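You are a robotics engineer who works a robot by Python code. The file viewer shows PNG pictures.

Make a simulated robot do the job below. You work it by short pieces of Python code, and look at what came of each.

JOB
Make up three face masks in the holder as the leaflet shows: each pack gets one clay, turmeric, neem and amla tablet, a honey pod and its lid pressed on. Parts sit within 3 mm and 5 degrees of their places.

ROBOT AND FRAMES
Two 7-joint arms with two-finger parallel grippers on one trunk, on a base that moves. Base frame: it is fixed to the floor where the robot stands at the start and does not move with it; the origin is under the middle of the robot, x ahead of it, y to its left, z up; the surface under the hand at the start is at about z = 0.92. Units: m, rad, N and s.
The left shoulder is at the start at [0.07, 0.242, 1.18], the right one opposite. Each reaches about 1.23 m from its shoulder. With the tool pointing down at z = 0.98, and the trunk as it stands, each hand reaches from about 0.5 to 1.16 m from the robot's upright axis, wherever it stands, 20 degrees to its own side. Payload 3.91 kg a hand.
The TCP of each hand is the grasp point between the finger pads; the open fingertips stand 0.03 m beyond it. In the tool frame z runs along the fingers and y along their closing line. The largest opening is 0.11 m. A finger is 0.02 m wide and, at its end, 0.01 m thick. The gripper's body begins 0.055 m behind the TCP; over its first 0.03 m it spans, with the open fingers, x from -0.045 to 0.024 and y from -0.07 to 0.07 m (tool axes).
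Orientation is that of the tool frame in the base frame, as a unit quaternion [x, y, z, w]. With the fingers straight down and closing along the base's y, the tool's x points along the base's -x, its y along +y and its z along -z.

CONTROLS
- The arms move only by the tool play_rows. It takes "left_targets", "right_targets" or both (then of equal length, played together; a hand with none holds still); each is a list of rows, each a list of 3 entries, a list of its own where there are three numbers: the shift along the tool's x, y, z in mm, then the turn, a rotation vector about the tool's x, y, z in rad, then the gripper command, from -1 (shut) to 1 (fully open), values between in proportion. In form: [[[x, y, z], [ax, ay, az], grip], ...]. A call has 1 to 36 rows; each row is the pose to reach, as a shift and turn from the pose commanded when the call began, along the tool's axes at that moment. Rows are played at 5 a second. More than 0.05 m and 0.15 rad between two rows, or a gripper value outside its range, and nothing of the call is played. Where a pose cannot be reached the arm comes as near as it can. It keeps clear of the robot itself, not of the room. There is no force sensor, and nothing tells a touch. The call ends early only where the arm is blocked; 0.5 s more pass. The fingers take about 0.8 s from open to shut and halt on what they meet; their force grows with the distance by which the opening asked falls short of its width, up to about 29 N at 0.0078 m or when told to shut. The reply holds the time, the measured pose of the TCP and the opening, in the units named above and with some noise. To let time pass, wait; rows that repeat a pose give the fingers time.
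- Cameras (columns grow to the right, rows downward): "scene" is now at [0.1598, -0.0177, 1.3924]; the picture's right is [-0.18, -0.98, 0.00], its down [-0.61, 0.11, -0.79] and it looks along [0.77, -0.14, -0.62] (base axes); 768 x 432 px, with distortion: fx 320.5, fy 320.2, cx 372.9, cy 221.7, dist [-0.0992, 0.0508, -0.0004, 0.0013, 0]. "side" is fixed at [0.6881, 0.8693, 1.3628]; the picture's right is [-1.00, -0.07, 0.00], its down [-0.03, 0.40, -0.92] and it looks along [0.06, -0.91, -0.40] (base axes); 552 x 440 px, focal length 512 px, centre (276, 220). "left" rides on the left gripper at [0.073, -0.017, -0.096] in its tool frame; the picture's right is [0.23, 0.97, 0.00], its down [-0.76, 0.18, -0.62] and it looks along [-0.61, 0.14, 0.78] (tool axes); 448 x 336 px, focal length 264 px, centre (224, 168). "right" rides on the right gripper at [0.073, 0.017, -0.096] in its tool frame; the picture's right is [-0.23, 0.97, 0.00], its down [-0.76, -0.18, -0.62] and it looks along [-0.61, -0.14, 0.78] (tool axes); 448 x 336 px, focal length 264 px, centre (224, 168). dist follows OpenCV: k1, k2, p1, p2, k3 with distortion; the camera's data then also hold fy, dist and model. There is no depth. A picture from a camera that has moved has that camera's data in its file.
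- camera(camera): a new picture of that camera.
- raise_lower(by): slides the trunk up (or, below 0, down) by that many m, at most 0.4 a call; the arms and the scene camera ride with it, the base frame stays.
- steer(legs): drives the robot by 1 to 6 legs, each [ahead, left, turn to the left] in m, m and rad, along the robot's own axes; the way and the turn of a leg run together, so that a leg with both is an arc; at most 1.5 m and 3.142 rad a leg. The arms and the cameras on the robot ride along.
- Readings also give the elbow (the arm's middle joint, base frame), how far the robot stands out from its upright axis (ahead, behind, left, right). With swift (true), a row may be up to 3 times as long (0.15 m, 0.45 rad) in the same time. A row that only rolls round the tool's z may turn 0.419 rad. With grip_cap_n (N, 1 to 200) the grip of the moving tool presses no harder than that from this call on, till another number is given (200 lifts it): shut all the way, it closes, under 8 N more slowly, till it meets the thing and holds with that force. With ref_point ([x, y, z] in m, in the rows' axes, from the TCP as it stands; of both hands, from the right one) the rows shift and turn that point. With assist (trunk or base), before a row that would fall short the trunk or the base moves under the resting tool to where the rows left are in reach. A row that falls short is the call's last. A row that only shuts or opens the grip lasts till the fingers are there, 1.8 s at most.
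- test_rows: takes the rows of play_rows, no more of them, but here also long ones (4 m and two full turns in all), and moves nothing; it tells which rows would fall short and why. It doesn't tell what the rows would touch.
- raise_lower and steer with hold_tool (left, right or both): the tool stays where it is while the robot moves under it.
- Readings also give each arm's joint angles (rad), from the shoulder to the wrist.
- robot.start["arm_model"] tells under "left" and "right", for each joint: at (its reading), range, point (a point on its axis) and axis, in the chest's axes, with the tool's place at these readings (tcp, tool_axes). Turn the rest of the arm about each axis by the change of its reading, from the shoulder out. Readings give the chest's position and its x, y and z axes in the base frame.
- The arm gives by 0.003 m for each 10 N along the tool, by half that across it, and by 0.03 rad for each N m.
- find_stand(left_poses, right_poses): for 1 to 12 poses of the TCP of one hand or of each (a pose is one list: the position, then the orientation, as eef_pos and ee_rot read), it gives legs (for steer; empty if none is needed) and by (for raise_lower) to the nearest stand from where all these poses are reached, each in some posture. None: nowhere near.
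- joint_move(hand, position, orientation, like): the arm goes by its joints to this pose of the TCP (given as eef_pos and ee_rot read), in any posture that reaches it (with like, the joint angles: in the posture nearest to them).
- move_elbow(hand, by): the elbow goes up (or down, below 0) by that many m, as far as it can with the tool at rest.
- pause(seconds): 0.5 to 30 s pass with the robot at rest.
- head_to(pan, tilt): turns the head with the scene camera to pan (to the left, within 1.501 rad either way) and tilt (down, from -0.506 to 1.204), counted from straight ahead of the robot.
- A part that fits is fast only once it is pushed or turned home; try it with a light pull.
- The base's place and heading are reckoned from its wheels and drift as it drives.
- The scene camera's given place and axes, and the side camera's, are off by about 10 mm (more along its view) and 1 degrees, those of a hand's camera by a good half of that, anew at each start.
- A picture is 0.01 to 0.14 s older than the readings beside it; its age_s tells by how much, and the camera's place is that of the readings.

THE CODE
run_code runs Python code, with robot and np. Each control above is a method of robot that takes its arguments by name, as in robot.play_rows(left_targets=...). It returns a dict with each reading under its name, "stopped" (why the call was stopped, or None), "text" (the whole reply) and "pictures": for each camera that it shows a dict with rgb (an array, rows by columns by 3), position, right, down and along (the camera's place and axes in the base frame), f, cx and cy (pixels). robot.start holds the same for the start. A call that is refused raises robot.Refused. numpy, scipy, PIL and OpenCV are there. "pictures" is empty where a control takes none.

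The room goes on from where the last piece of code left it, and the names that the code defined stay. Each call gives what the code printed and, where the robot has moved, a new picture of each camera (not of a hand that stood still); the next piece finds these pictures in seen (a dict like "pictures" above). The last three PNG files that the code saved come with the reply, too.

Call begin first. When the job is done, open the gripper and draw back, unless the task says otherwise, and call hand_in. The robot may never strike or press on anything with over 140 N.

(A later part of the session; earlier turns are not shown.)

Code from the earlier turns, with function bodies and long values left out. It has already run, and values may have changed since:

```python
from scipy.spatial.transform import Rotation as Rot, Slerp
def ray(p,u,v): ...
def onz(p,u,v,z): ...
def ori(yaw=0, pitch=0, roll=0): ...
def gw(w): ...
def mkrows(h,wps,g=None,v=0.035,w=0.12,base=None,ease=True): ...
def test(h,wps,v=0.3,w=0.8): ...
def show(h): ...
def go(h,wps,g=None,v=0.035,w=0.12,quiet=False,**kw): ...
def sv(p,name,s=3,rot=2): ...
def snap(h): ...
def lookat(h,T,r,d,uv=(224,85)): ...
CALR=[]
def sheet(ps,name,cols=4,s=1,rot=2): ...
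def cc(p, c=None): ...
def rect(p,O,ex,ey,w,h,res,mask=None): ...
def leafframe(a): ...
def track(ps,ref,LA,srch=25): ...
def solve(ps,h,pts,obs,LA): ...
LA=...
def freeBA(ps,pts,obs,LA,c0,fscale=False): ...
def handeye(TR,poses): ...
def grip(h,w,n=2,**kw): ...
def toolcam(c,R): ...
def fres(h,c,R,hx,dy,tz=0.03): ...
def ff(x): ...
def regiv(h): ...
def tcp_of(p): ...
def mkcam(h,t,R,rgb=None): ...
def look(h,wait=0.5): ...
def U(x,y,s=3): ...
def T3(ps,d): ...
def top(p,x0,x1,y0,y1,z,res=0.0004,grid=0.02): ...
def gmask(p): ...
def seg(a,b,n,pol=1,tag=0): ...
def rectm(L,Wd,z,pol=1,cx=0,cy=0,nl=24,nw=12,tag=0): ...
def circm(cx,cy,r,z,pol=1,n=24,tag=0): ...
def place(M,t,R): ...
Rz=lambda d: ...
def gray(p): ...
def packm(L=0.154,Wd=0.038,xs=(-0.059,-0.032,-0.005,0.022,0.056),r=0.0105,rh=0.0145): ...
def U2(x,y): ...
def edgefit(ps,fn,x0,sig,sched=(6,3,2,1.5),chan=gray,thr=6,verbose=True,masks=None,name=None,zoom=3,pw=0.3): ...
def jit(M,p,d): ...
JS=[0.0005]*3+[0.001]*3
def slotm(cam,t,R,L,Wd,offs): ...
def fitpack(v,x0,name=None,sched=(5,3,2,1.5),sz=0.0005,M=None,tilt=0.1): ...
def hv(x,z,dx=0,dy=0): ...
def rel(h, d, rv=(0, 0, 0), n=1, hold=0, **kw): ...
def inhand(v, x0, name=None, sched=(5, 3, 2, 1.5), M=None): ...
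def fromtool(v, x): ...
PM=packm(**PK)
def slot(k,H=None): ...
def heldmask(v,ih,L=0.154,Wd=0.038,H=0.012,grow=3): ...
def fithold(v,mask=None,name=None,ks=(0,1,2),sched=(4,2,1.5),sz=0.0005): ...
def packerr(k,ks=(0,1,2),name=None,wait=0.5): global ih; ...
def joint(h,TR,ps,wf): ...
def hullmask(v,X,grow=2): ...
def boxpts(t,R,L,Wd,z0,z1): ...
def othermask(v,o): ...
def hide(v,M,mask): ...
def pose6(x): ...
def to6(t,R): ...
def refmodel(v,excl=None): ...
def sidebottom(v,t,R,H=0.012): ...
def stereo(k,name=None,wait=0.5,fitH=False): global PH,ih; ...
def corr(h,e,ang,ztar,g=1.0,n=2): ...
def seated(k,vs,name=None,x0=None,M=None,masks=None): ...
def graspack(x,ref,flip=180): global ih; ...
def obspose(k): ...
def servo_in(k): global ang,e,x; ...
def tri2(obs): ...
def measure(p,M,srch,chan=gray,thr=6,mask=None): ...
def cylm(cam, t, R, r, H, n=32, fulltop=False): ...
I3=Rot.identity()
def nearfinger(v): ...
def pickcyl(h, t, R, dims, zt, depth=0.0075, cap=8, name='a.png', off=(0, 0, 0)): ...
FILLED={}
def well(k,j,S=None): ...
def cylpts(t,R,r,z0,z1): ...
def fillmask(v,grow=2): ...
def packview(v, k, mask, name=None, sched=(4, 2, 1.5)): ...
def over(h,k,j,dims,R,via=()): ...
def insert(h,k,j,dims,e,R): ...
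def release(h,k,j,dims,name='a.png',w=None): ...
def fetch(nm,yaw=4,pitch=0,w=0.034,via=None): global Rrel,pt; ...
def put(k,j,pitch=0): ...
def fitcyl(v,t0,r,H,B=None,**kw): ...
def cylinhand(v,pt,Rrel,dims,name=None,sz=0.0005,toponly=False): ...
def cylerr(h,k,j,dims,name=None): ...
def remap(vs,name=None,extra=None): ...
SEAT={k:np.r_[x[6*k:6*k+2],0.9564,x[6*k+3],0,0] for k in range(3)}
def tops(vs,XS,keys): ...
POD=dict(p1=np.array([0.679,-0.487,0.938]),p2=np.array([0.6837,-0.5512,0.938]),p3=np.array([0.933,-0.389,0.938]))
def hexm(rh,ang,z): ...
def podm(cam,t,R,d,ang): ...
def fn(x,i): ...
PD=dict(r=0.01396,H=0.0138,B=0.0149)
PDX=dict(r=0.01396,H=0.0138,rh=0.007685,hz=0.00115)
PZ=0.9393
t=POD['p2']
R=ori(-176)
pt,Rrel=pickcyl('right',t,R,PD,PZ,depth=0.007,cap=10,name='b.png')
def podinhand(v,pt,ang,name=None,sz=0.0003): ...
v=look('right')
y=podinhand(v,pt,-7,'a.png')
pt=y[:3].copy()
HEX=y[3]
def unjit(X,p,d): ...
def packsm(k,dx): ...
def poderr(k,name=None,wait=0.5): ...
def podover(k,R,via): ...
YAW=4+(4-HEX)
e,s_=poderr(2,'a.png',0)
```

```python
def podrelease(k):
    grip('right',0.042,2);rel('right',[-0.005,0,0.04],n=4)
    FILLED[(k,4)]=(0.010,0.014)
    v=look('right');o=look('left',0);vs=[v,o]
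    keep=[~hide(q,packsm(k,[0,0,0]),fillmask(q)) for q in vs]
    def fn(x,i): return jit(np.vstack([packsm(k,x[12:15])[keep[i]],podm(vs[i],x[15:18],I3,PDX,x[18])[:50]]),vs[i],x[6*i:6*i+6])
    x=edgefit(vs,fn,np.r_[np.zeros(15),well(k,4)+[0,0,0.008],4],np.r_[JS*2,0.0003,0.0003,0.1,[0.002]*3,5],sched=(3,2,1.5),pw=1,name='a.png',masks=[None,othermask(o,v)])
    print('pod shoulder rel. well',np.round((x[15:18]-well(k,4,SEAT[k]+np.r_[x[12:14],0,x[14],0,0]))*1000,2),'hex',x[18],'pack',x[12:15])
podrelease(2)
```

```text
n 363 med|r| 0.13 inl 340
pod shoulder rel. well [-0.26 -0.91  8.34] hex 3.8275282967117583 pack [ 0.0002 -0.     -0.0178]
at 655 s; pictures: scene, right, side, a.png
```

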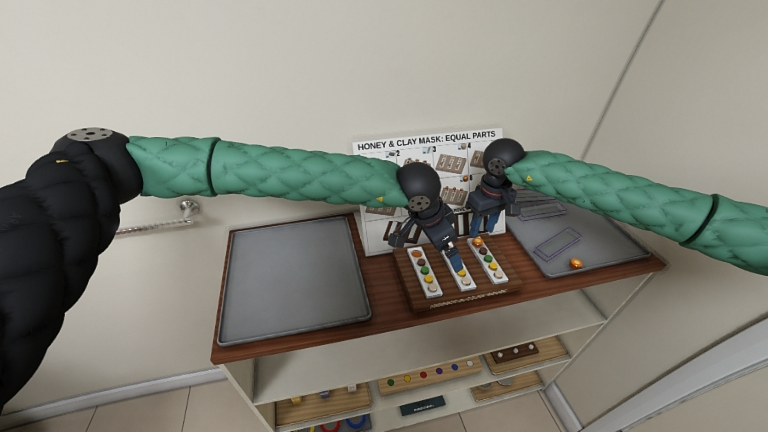

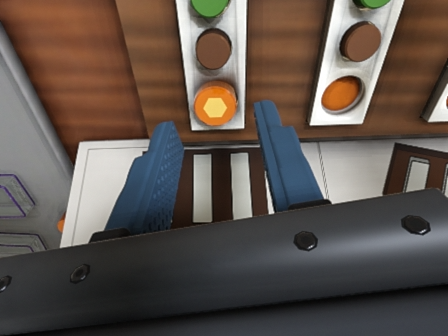

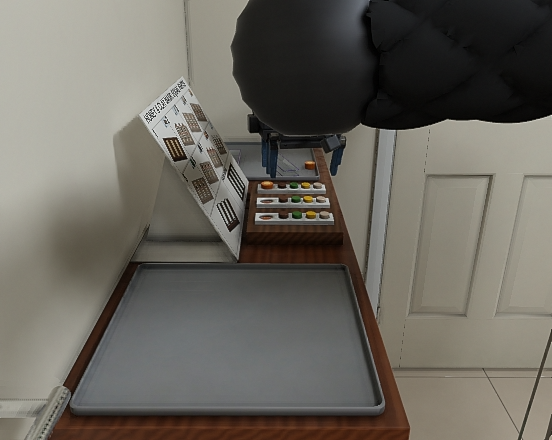

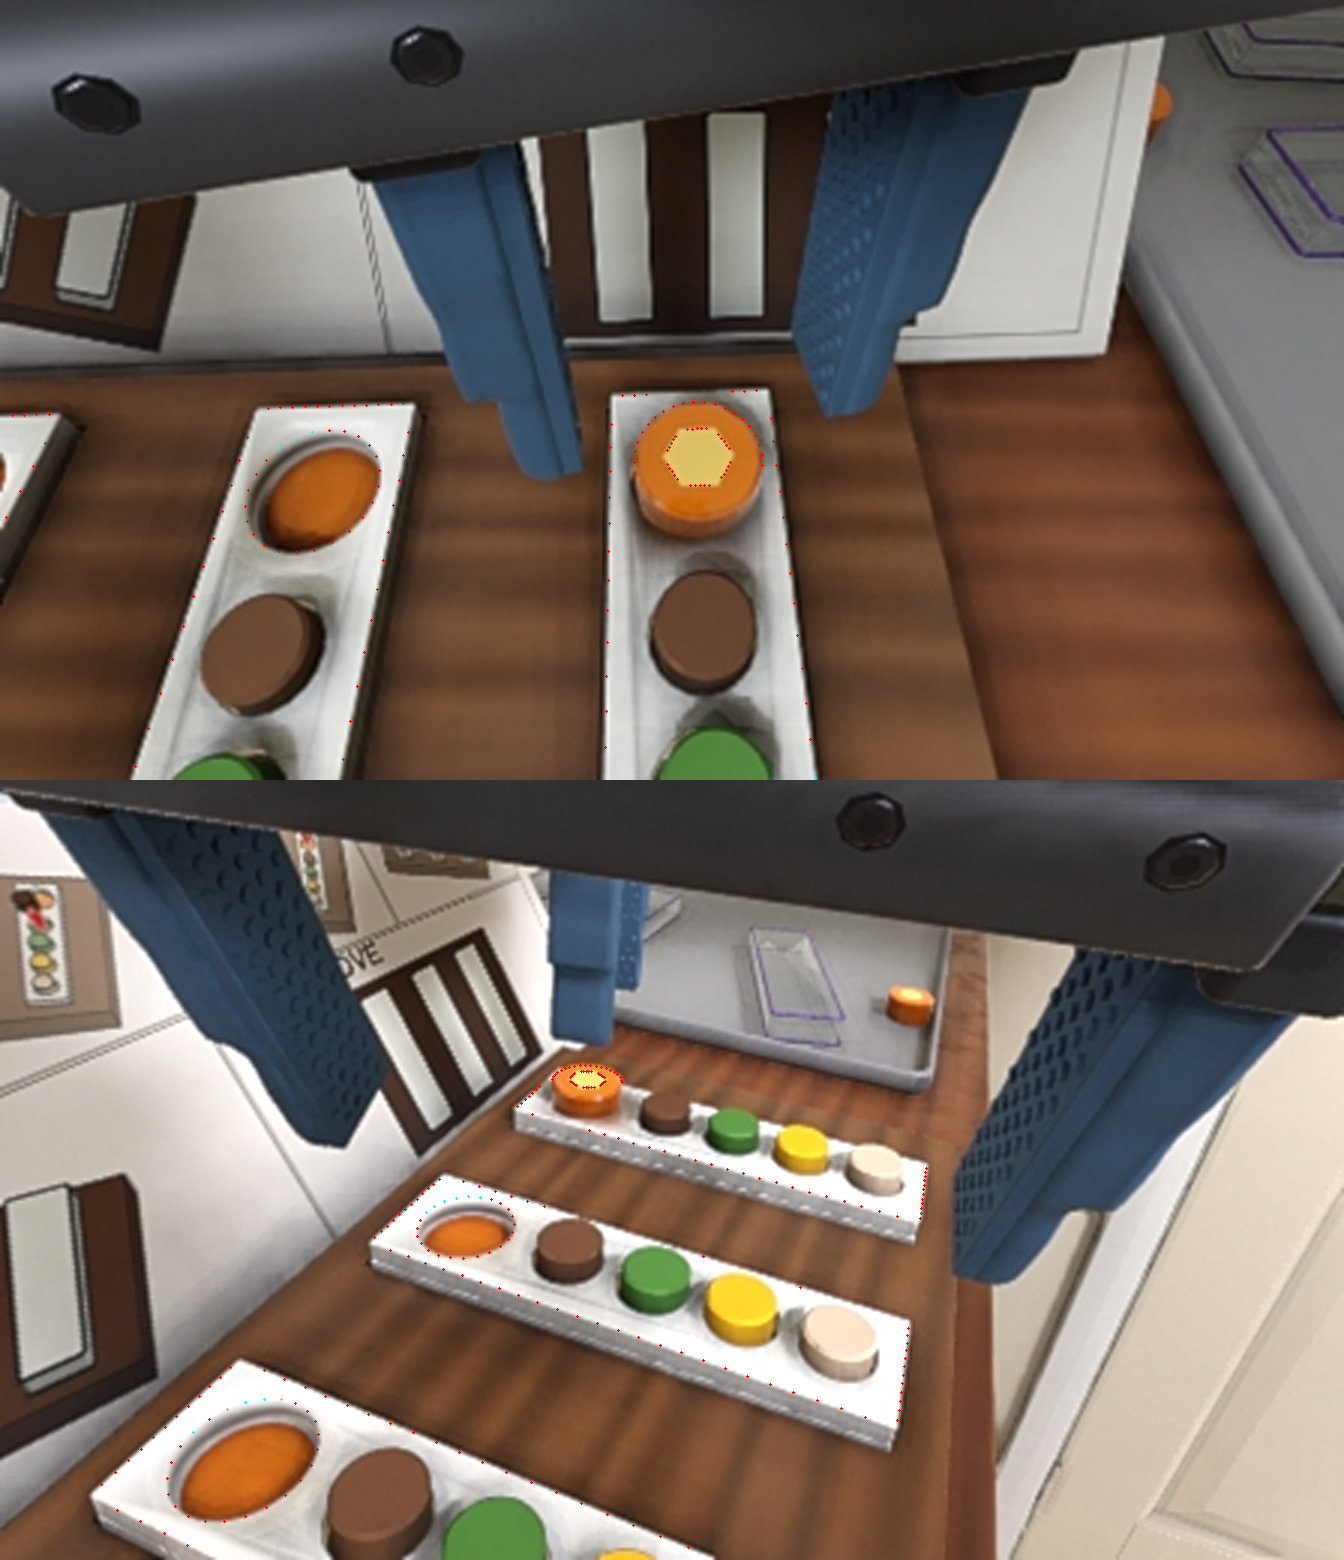

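```python
def podinsert(k,e):
    for zt in(-0.002,-0.0062):
        rel('right',np.r_[-0.5*e[:2],zt-e[2]],n=2);e,s_=poderr(k)
        if np.linalg.norm(s_)>0.0006 or e[2]>zt+0.0016: print('CHECK');return False,e
    return True,e
go('right',[([0.73,-0.24,1.06],None),([0.71,-0.42,1.06],ori(-60))],g=gw(0.040),quiet=True)
go('left',[obspose(1)]);print(obspose(1)[0])
t=POD['p1'];R=ori(-176)
go('right',[(t+[0.005,0,0.10],R)],quiet=True);go('right',[(t+[0,0,0.055],R)],v=0.02)
pt,Rrel=pickcyl('right',t,R,PD,PZ,depth=0.007,cap=10,name='b.png')
v=look('right');y=podinhand(v,pt,-7);print(y[:3]*1000,y[3],edgefit.q);pt=y[:3].copy();HEX=y[3]
YAW=8-HEX
e=podover(1,ori(YAW),[([0.72,-0.45,1.06],ori(-90)),([0.72,-0.28,1.06],ori(YAW))])
if np.hypot(*e[:2])<0.0006:
    ok,e=podinsert(1,e)
    if ok: podrelease(1)
```

```text
left [ 0.6865 -0.0033  1.0671] yaw,roll,pitch [-78.05  -0.06  24.87] w 0.1103 elbow [0.6436, 0.5743, 1.3316] q [1.546, 0.386, -1.754, 1.995, -1.808, 0.984, -2.836]
[ 0.6822 -0.0047  1.0641]
right [ 0.6741 -0.4861  0.992 ] yaw,roll,pitch [-176.1     0.21    0.47] w 0.04 elbow [0.2021, -0.6194, 1.3157] q [0.827, 1.491, -1.094, 1.857, -1.709, 1.337, 0.305]
 pick rel [ -0.5   2.9 -29.7] (45, 0.23691202849552812, 38)
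 pick rel [ 1.2 -1.1  0.6] (40, 0.18568724036262083, 32)
 pick rel [-0.1  0.4 -0.3] (41, 0.13748571060039544, 34)
 w 0.027 0.027 in hand [ 0.23  0.02 23.44] [ 0.23  0.02 23.49] (36, 0.25099204275845566, 32)
[ 0.1377 -0.0097 23.5408] -7.387427799022229 (66, 0.1435486591698068, 63)
right [ 0.7454 -0.1484  1.0389] yaw,roll,pitch [15.52 -0.05 -0.47] w 0.027 elbow [0.4127, -0.5256, 1.212] q [1.042, 1.019, -1.161, 2.023, -1.84, 1.644, -2.471]
  err [ 0.87 -0.49 14.72] tilt [-0.1  0. ] inhand [-0.05  0.02 -0.  ] pack [-0.1 -0.1] jit [-0.3 -0.8 -0.7] 320 0.1
  err [0.74 0.31 2.17] tilt [-0.1  0. ] inhand [-0.11 -0.02  0.  ] pack [-0.1 -0. ] jit [-0.2 -0.  -0.3] 255 0.1
  err [-1.04 -0.27  2.21] tilt [0.  0.1] inhand [-0.1  -0.01 -0.01] pack [-0.  -0.1] jit [ 0.  -0.6 -0.7] 264 0.1
  err [-0.51 -0.05  2.61] tilt [0.  0.1] inhand [-0.1  -0.02 -0.01] pack [-0. -0.] jit [-0.2  0.4 -1. ] 261 0.11
  err [0.12 0.27 2.04] tilt [-0.  0.] inhand [-0.1  -0.01 -0.01] pack [-0.  -0.1] jit [-0.2 -0.7 -0.4] 259 0.1
  err [-0.11 -0.66 -1.48] tilt [-0.  0.] inhand [-0.07 -0.   -0.04] pack [-0.  -0.1] jit [ 0.1 -0.5 -0.4] 255 0.1
  err [ 0.19 -0.45 -6.24] tilt [-0. -0.] inhand [-0.1  -0.    0.02] pack [-0.1 -0.1] jit [-0.1  0.3 -0. ] 254 0.1
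n 329 med|r| 0.09 inl 314
pod shoulder rel. well [ 0.44 -0.37  8.49] hex 3.8378732157475564 pack [-0.      0.      0.0097]
at 692 s; pictures: scene, right, left, side, b.png, a.png
```

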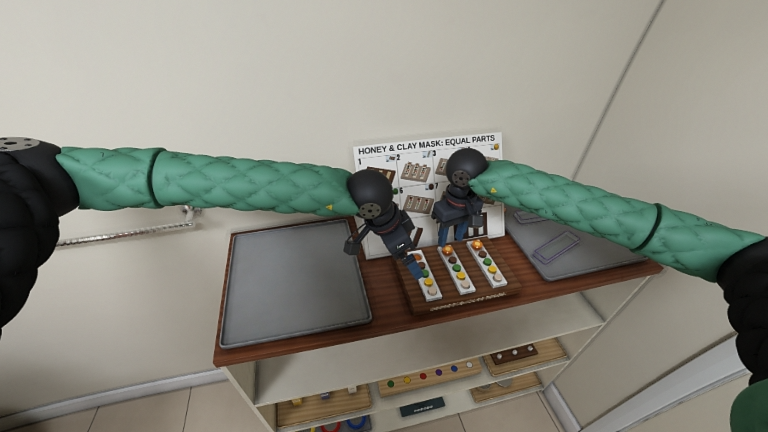

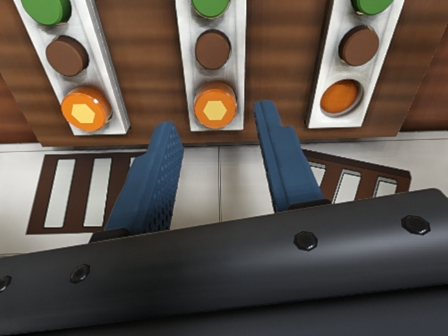

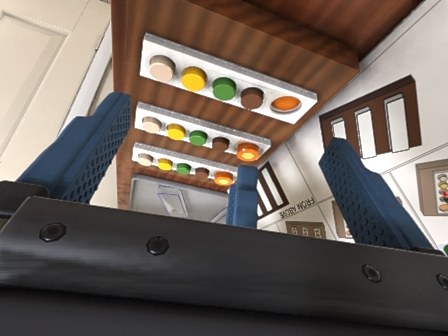

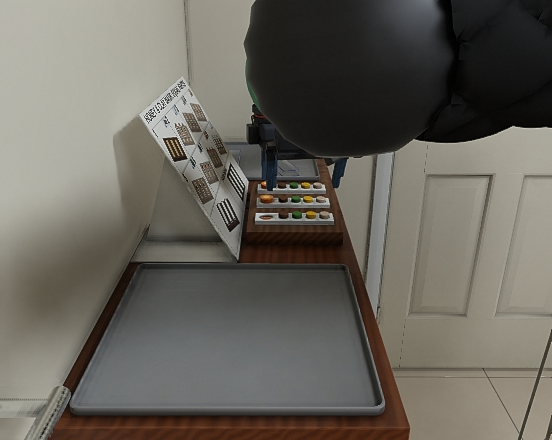

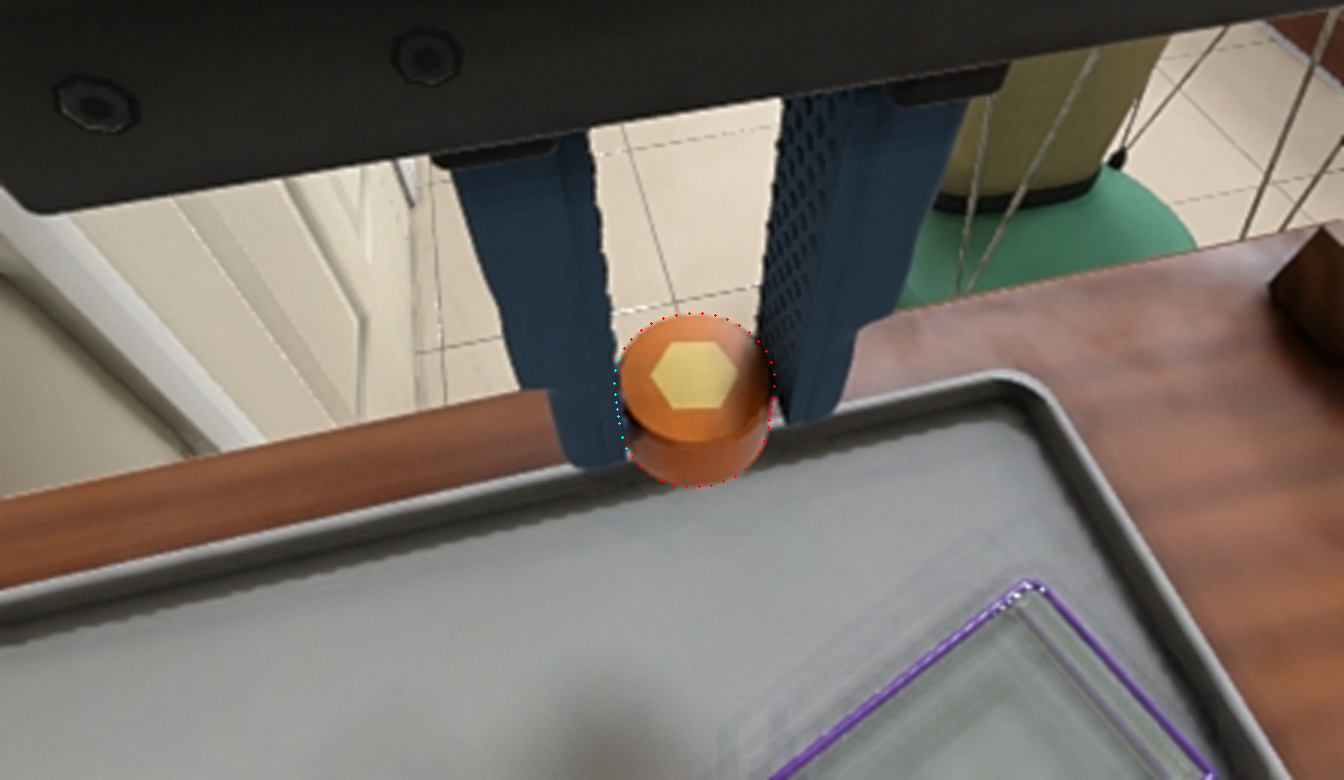

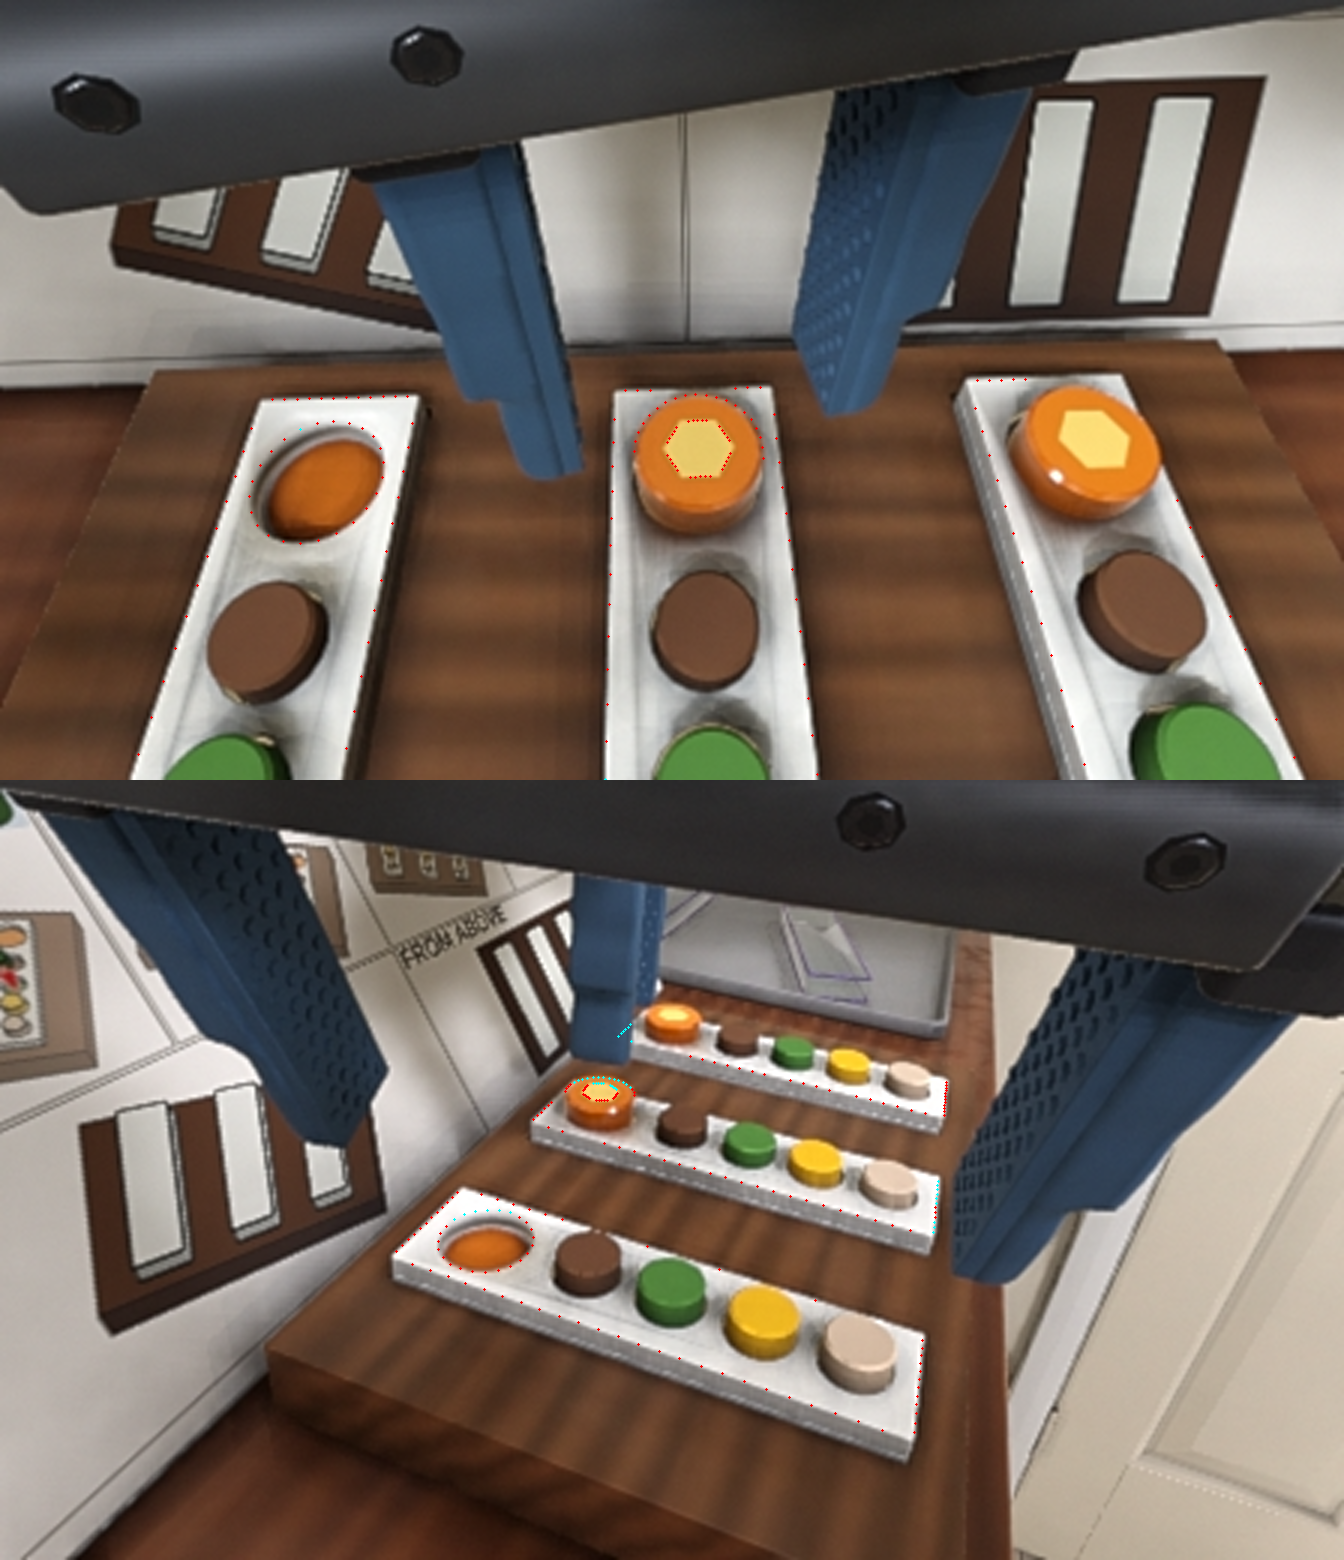

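```python
go('right',[([0.73,-0.16,1.06],None),([0.73,-0.47,1.08],ori(-90))],g=gw(0.042),quiet=True)
go('left',[obspose(0)],quiet=True)
go('right',[([0.80,-0.52,1.08],ori(-190))],quiet=True)
go('right',[([0.90,-0.50,1.07],ori(-266,15))])
v=look('right');x=edgefit([v],lambda x,i:podm(v,x[:3],I3,PDX,x[3]),[0.932,-0.389,PZ,30],[0.004,0.004,0.0004,15],sched=(6,3,2,1.5),pw=1);print(x)
POD['p3']=x[:3].copy();HEX3=x[3]
sv(v,'a.png');V3=v
```

```text
right [ 0.9011 -0.5015  1.0717] yaw,roll,pitch [93.76 -0.   14.95] w 0.0418 elbow [0.3941, -0.5421, 1.231] q [1.045, 1.07, -0.913, 1.227, -1.606, 1.651, 1.59]
n 75 med|r| 0.13 inl 66
[ 0.931  -0.3881  0.9393 28.6039]
at 705 s; pictures: scene, right, left, side, a.png
```

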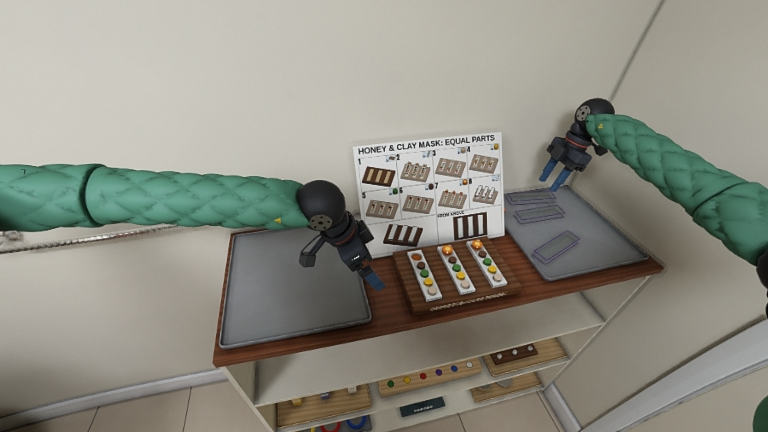

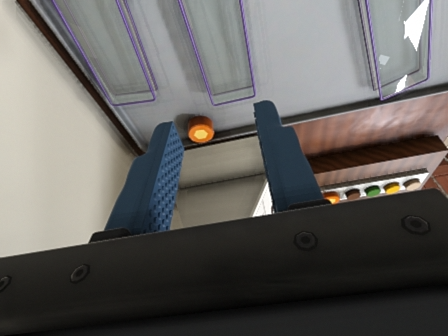

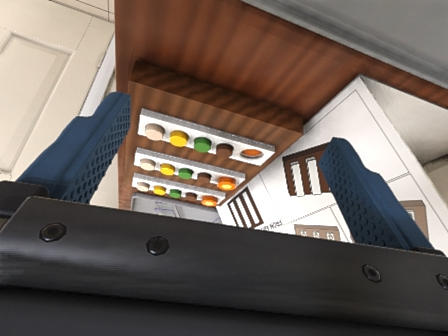

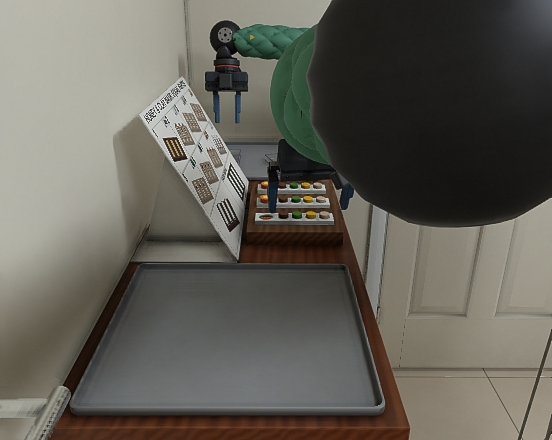

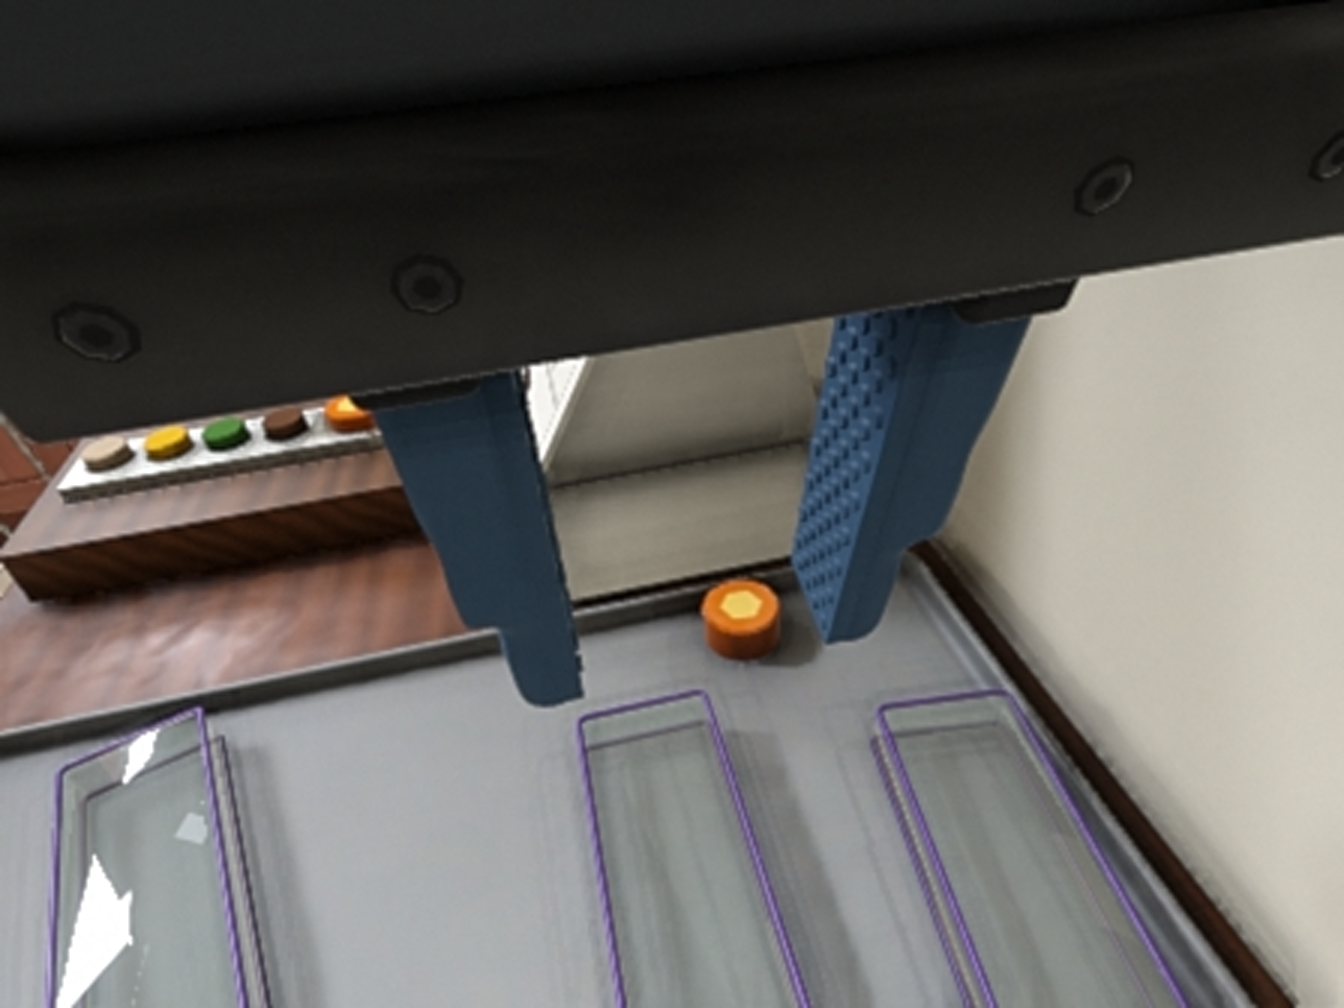

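```python
O,ex,ey=leafframe(LA);nL=np.cross(ex,ey)
def onleaf(p,u,v):
    o,d=ray(p,u,v);return o+d*((O-o)@nL)/(d@nL)
q=mkcam('right',*tcp_of(CALR[12]),CALR[12]['rgb'])
print('leaflet right edge',onleaf(q,448-376,336-(1290-1008)),onleaf(q,448-352,336-(1125-1008)))
q=mkcam('right',*tcp_of(CALR[4]),CALR[4]['rgb']);print(onleaf(q,448-386,336-(630-336)),onleaf(q,448-391,336-(490-336)))
print('base plate edge',onz(V3,*U(700,572),0.922),'table back edge',onz(V3,*U(930,540),0.92),onz(V3,*U(1280,975),0.92))
print('lid3 corners',onz(V3,*U(880,708),0.941),onz(V3,*U(1008,690),0.941))
R=ori(-266,15);tc=POD['p3']-R.apply([0,0,0.024])
G=np.array([[x,y,z] for x in(-0.05,0.03) for y in(-0.075,0.075) for z in(-0.055,-0.13)])
print(R.apply(G)+tc, 'ball',R.apply([0,0,-0.19])+tc)
```

```text
leaflet right edge [ 0.8433 -0.3501  0.9535] [ 0.9625 -0.3587  1.1593]
[ 0.8287 -0.3535  0.9276] [ 0.9256 -0.3427  1.0971]
base plate edge [ 0.9221 -0.3465  0.922 ] table back edge [ 1.0232 -0.3467  0.92  ] [ 1.0381 -0.5274  0.92  ]
lid3 corners [ 0.9631 -0.4435  0.941 ] [ 1.0044 -0.445   0.941 ]
[[ 1.0039 -0.3551  1.0286]
 [ 1.0052 -0.3744  1.101 ]
 [ 0.8542 -0.3655  1.0286]
 [ 0.8556 -0.3849  1.101 ]
 [ 1.0093 -0.4321  1.0078]
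 [ 1.0106 -0.4515  1.0803]
 [ 0.8596 -0.4426  1.0078]
 [ 0.861  -0.462   1.0803]] ball [ 0.9349 -0.4433  1.146 ]
at 705 s; pictures: none, as the robot has not moved
```

```python
R=ori(-266,18);t=POD['p3'];tc=t-R.apply([0,0,0.024])
go('right',[(tc+[0,-0.03,0.06],R)],v=0.02,quiet=True)
go('right',[(tc+[0,0,0.028],R)],v=0.012)
pt,Rrel=pickcyl('right',t,R,PD,PZ,depth=0.006,cap=10,name='b.png')
go('right',[([0.89,-0.50,1.05],None)],v=0.025)
v=look('right');y=podinhand(v,pt,HEX3,'a.png');print(y[:3]*1000,y[3],edgefit.q);pt=y[:3].copy();HEX=y[3]
```

```text
right [ 0.9302 -0.3974  0.991 ] yaw,roll,pitch [94.28  0.06 18.15] w 0.0418 elbow [0.4276, -0.5067, 1.185] q [0.981, 0.955, -0.934, 1.241, -1.613, 1.548, 1.672]
 pick rel [ -7.5  -0.  -28. ] (46, 0.12766058135847666, 42)
 pick rel [ 0.4 -0.3 -2.1] (39, 0.2901633114939251, 30)
 pick rel [-0.1  0.2 -0.6] (39, 0.28162574499821075, 32)
 w 0.0268 0.0268 in hand [ 0.72 -0.19 25.12] [ 0.78 -0.02 25.11] (38, 0.32615322060175833, 31)
right [ 0.8906 -0.5011  1.0523] yaw,roll,pitch [93.98 -0.3  18.07] w 0.0268 elbow [0.3824, -0.5485, 1.2236] q [1.0, 1.082, -0.895, 1.232, -1.555, 1.618, 1.571]
[ 0.7211 -0.0495 25.132 ] 28.623137182297594 (67, 0.10774945632187609, 63)
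at 716 s; pictures: scene, right, side, b.png, a.png
```

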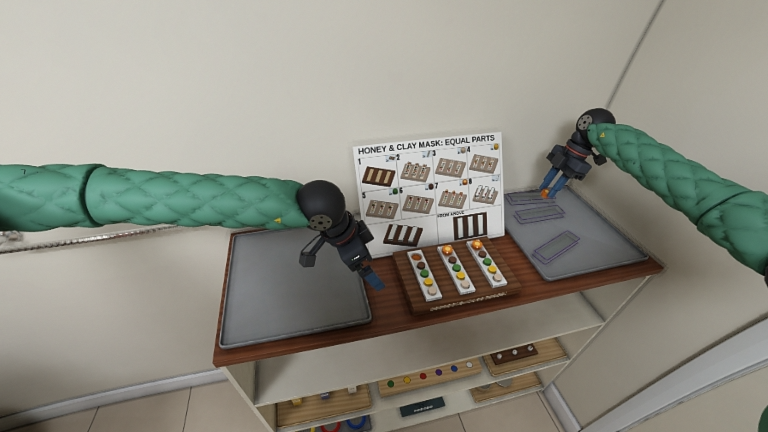

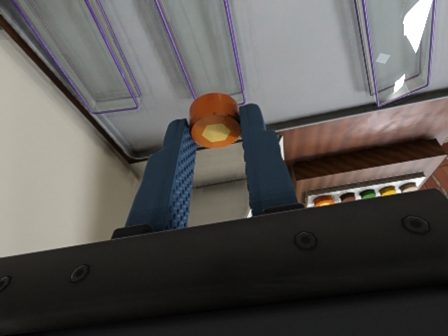

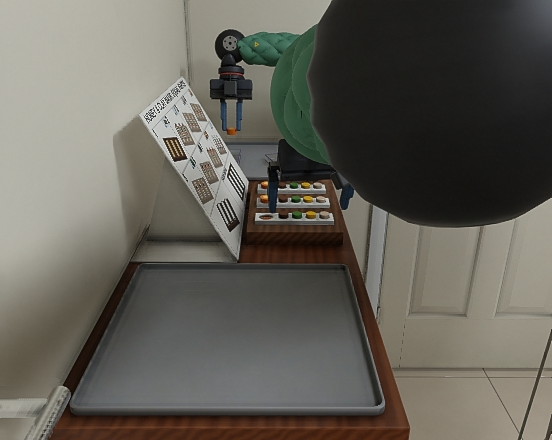

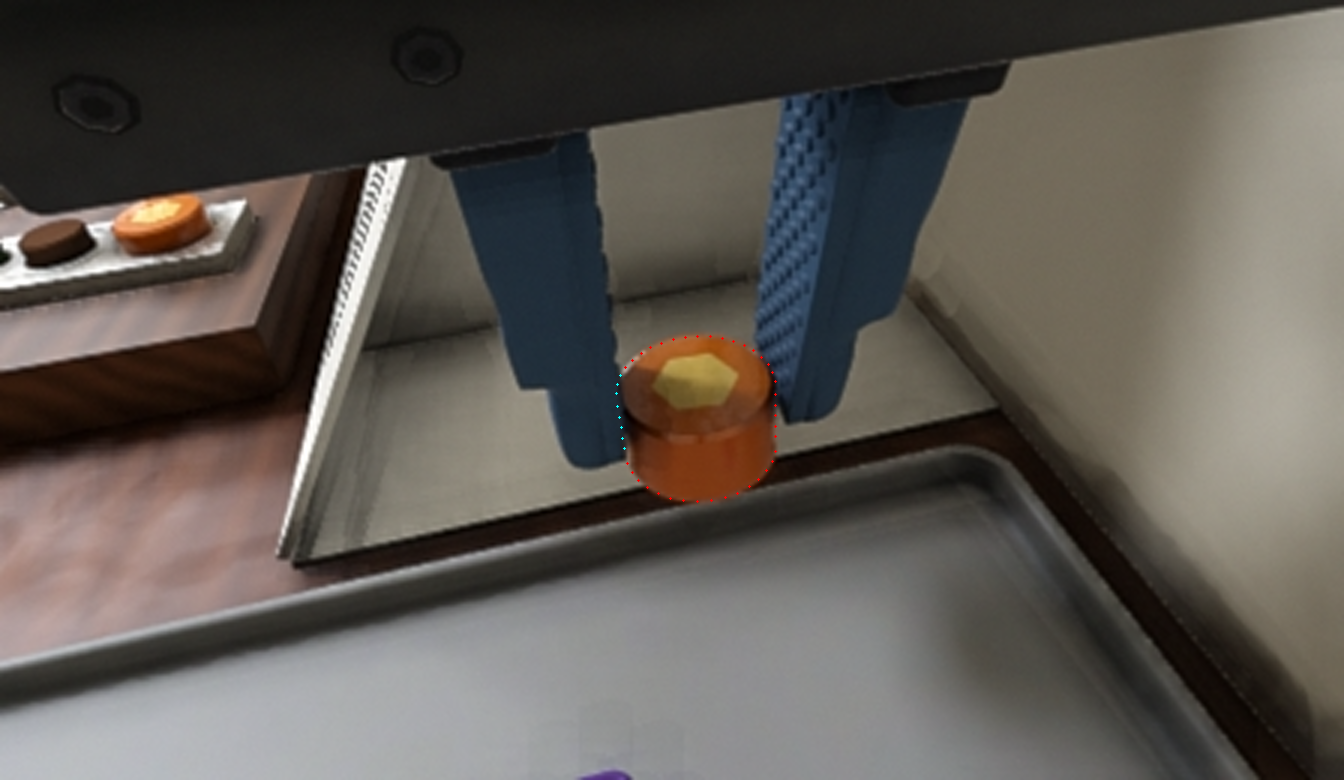

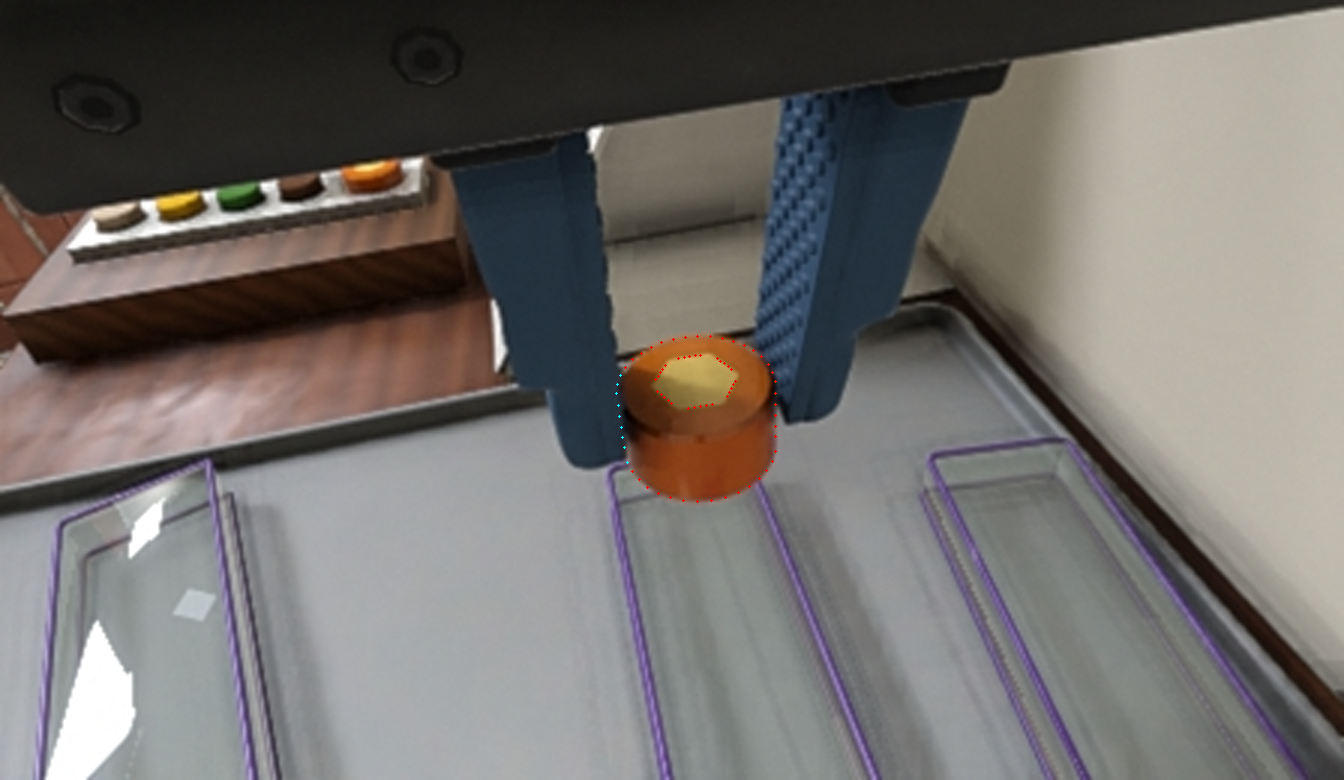

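```python
YAW=94+(4-HEX)-60;R=ori(YAW,18)
via=[([0.76,-0.52,1.06],ori(-200,18)),([0.74,-0.50,1.06],ori(-100,18)),([0.72,-0.40,1.06],ori(-20,18)),([0.72,-0.20,1.06],R)]
rr=test('right',via)
assert 'every row' in rr['text']
e=podover(0,R,via)
if np.hypot(*e[:2])<0.0006:
    ok,e=podinsert(0,e)
    if ok: podrelease(0)
```

```text
right hand would fall short: row 6, 7, 8 (row 6: joint 6, 7 at its end (1 is at the shoulder); short by 0.01 m and 1.03 rad; another posture of the arm reaches the last pose; with assist the robot looks for a place from which the rows are in reach)
Traceback (most recent call last):
  File "code82", line 5, in <module>
    assert 'every row' in rr['text']
           ^^^^^^^^^^^^^^^^^^^^^^^^^
AssertionError
at 716 s; pictures: scene, side
```

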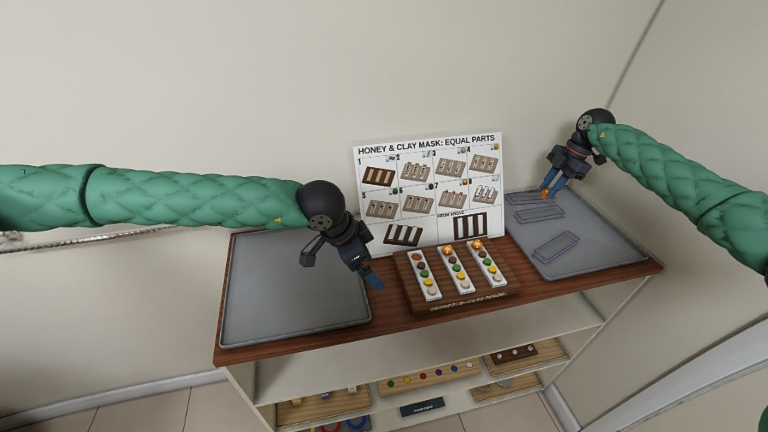

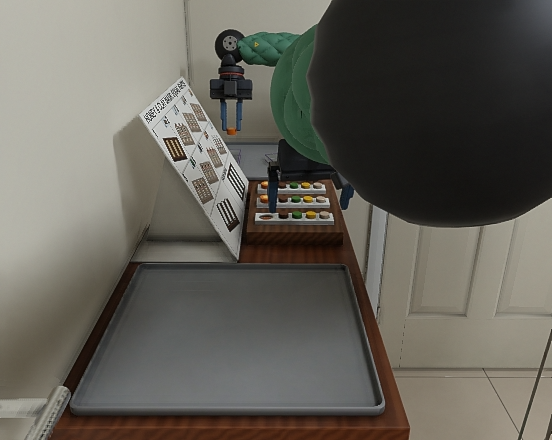

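```python
def safego(h,wp,**kw):
    rr=robot.test_rows(**{h+'_targets':mkrows(h,[wp],v=0.1,w=0.4)})
    assert 'every row' in rr['text'],rr['text']
    return go(h,[wp],**kw)
for wp in via: safego('right',wp)
e=podover(0,R,[])
if np.hypot(*e[:2])<0.0006:
    ok,e=podinsert(0,e)
    if ok: podrelease(0)
```

```text
right [ 0.76   -0.52    1.0603] yaw,roll,pitch [160.17  -0.08  18.23] w 0.0268 elbow [0.3089, -0.5892, 1.2603] q [0.956, 1.255, -0.967, 1.487, -1.592, 1.833, 0.545]
right [ 0.7398 -0.5014  1.0587] yaw,roll,pitch [-99.89  -0.26  17.82] w 0.0268 elbow [0.2674, -0.6022, 1.2835] q [0.972, 1.351, -1.077, 1.785, -1.976, 1.676, -0.99]
right [ 0.719  -0.3989  1.0604] yaw,roll,pitch [-19.96  -0.04  18.36] w 0.0268 elbow [0.222, -0.6156, 1.3138] q [0.927, 1.452, -1.107, 2.046, -1.993, 1.262, -2.147]
right [ 0.7217 -0.1985  1.0574] yaw,roll,pitch [ 9.14 -0.28 17.99] w 0.0268 elbow [0.323, -0.5849, 1.2516] q [0.99, 1.223, -1.148, 2.189, -2.032, 1.347, -2.351]
right [ 0.7329 -0.0683  1.0427] yaw,roll,pitch [ 9.69  0.32 18.04] w 0.0268 elbow [0.4198, -0.514, 1.1984] q [1.028, 0.981, -1.208, 2.183, -2.133, 1.47, -2.168]
  err [ 0.62  1.7  15.5 ] tilt [ 0.2 -0.2] inhand [ 0.1  -0.01  0.02] pack [-0. -0.] jit [-0.2 -0.1 -0.1] 234 0.1
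  err [-0.87 -0.41  1.94] tilt [ 0.2 -0.2] inhand [0.02 0.   0.09] pack [ 0.  -0.2] jit [-0.1 -0.4 -0.4] 161 0.12
  err [-0.38  0.7   1.6 ] tilt [ 0.2 -0.2] inhand [0.05 0.01 0.07] pack [ 0.  -0.1] jit [-0.2  0.6 -0.8] 162 0.12
  err [-0.02 -0.23  1.47] tilt [ 0.2 -0.2] inhand [0.05 0.   0.07] pack [ 0.  -0.1] jit [-0.2  0.4 -0.6] 164 0.1
  err [-0.19 -0.   -2.87] tilt [ 0.2 -0.2] inhand [0.06 0.01 0.05] pack [ 0.  -0.2] jit [-0.1 -0.4 -0.4] 155 0.12
  err [-0.13 -0.81 -6.17] tilt [ 0.3 -0.2] inhand [ 0.05 -0.    0.06] pack [ 0.  -0.3] jit [-0.   0.1 -0.7] 146 0.15
n 239 med|r| 0.11 inl 233
pod shoulder rel. well [ 0.89 -0.73  8.46] hex 3.577688708891033 pack [-0.     -0.0001 -0.0053]
at 740 s; pictures: scene, right, side, a.png
```

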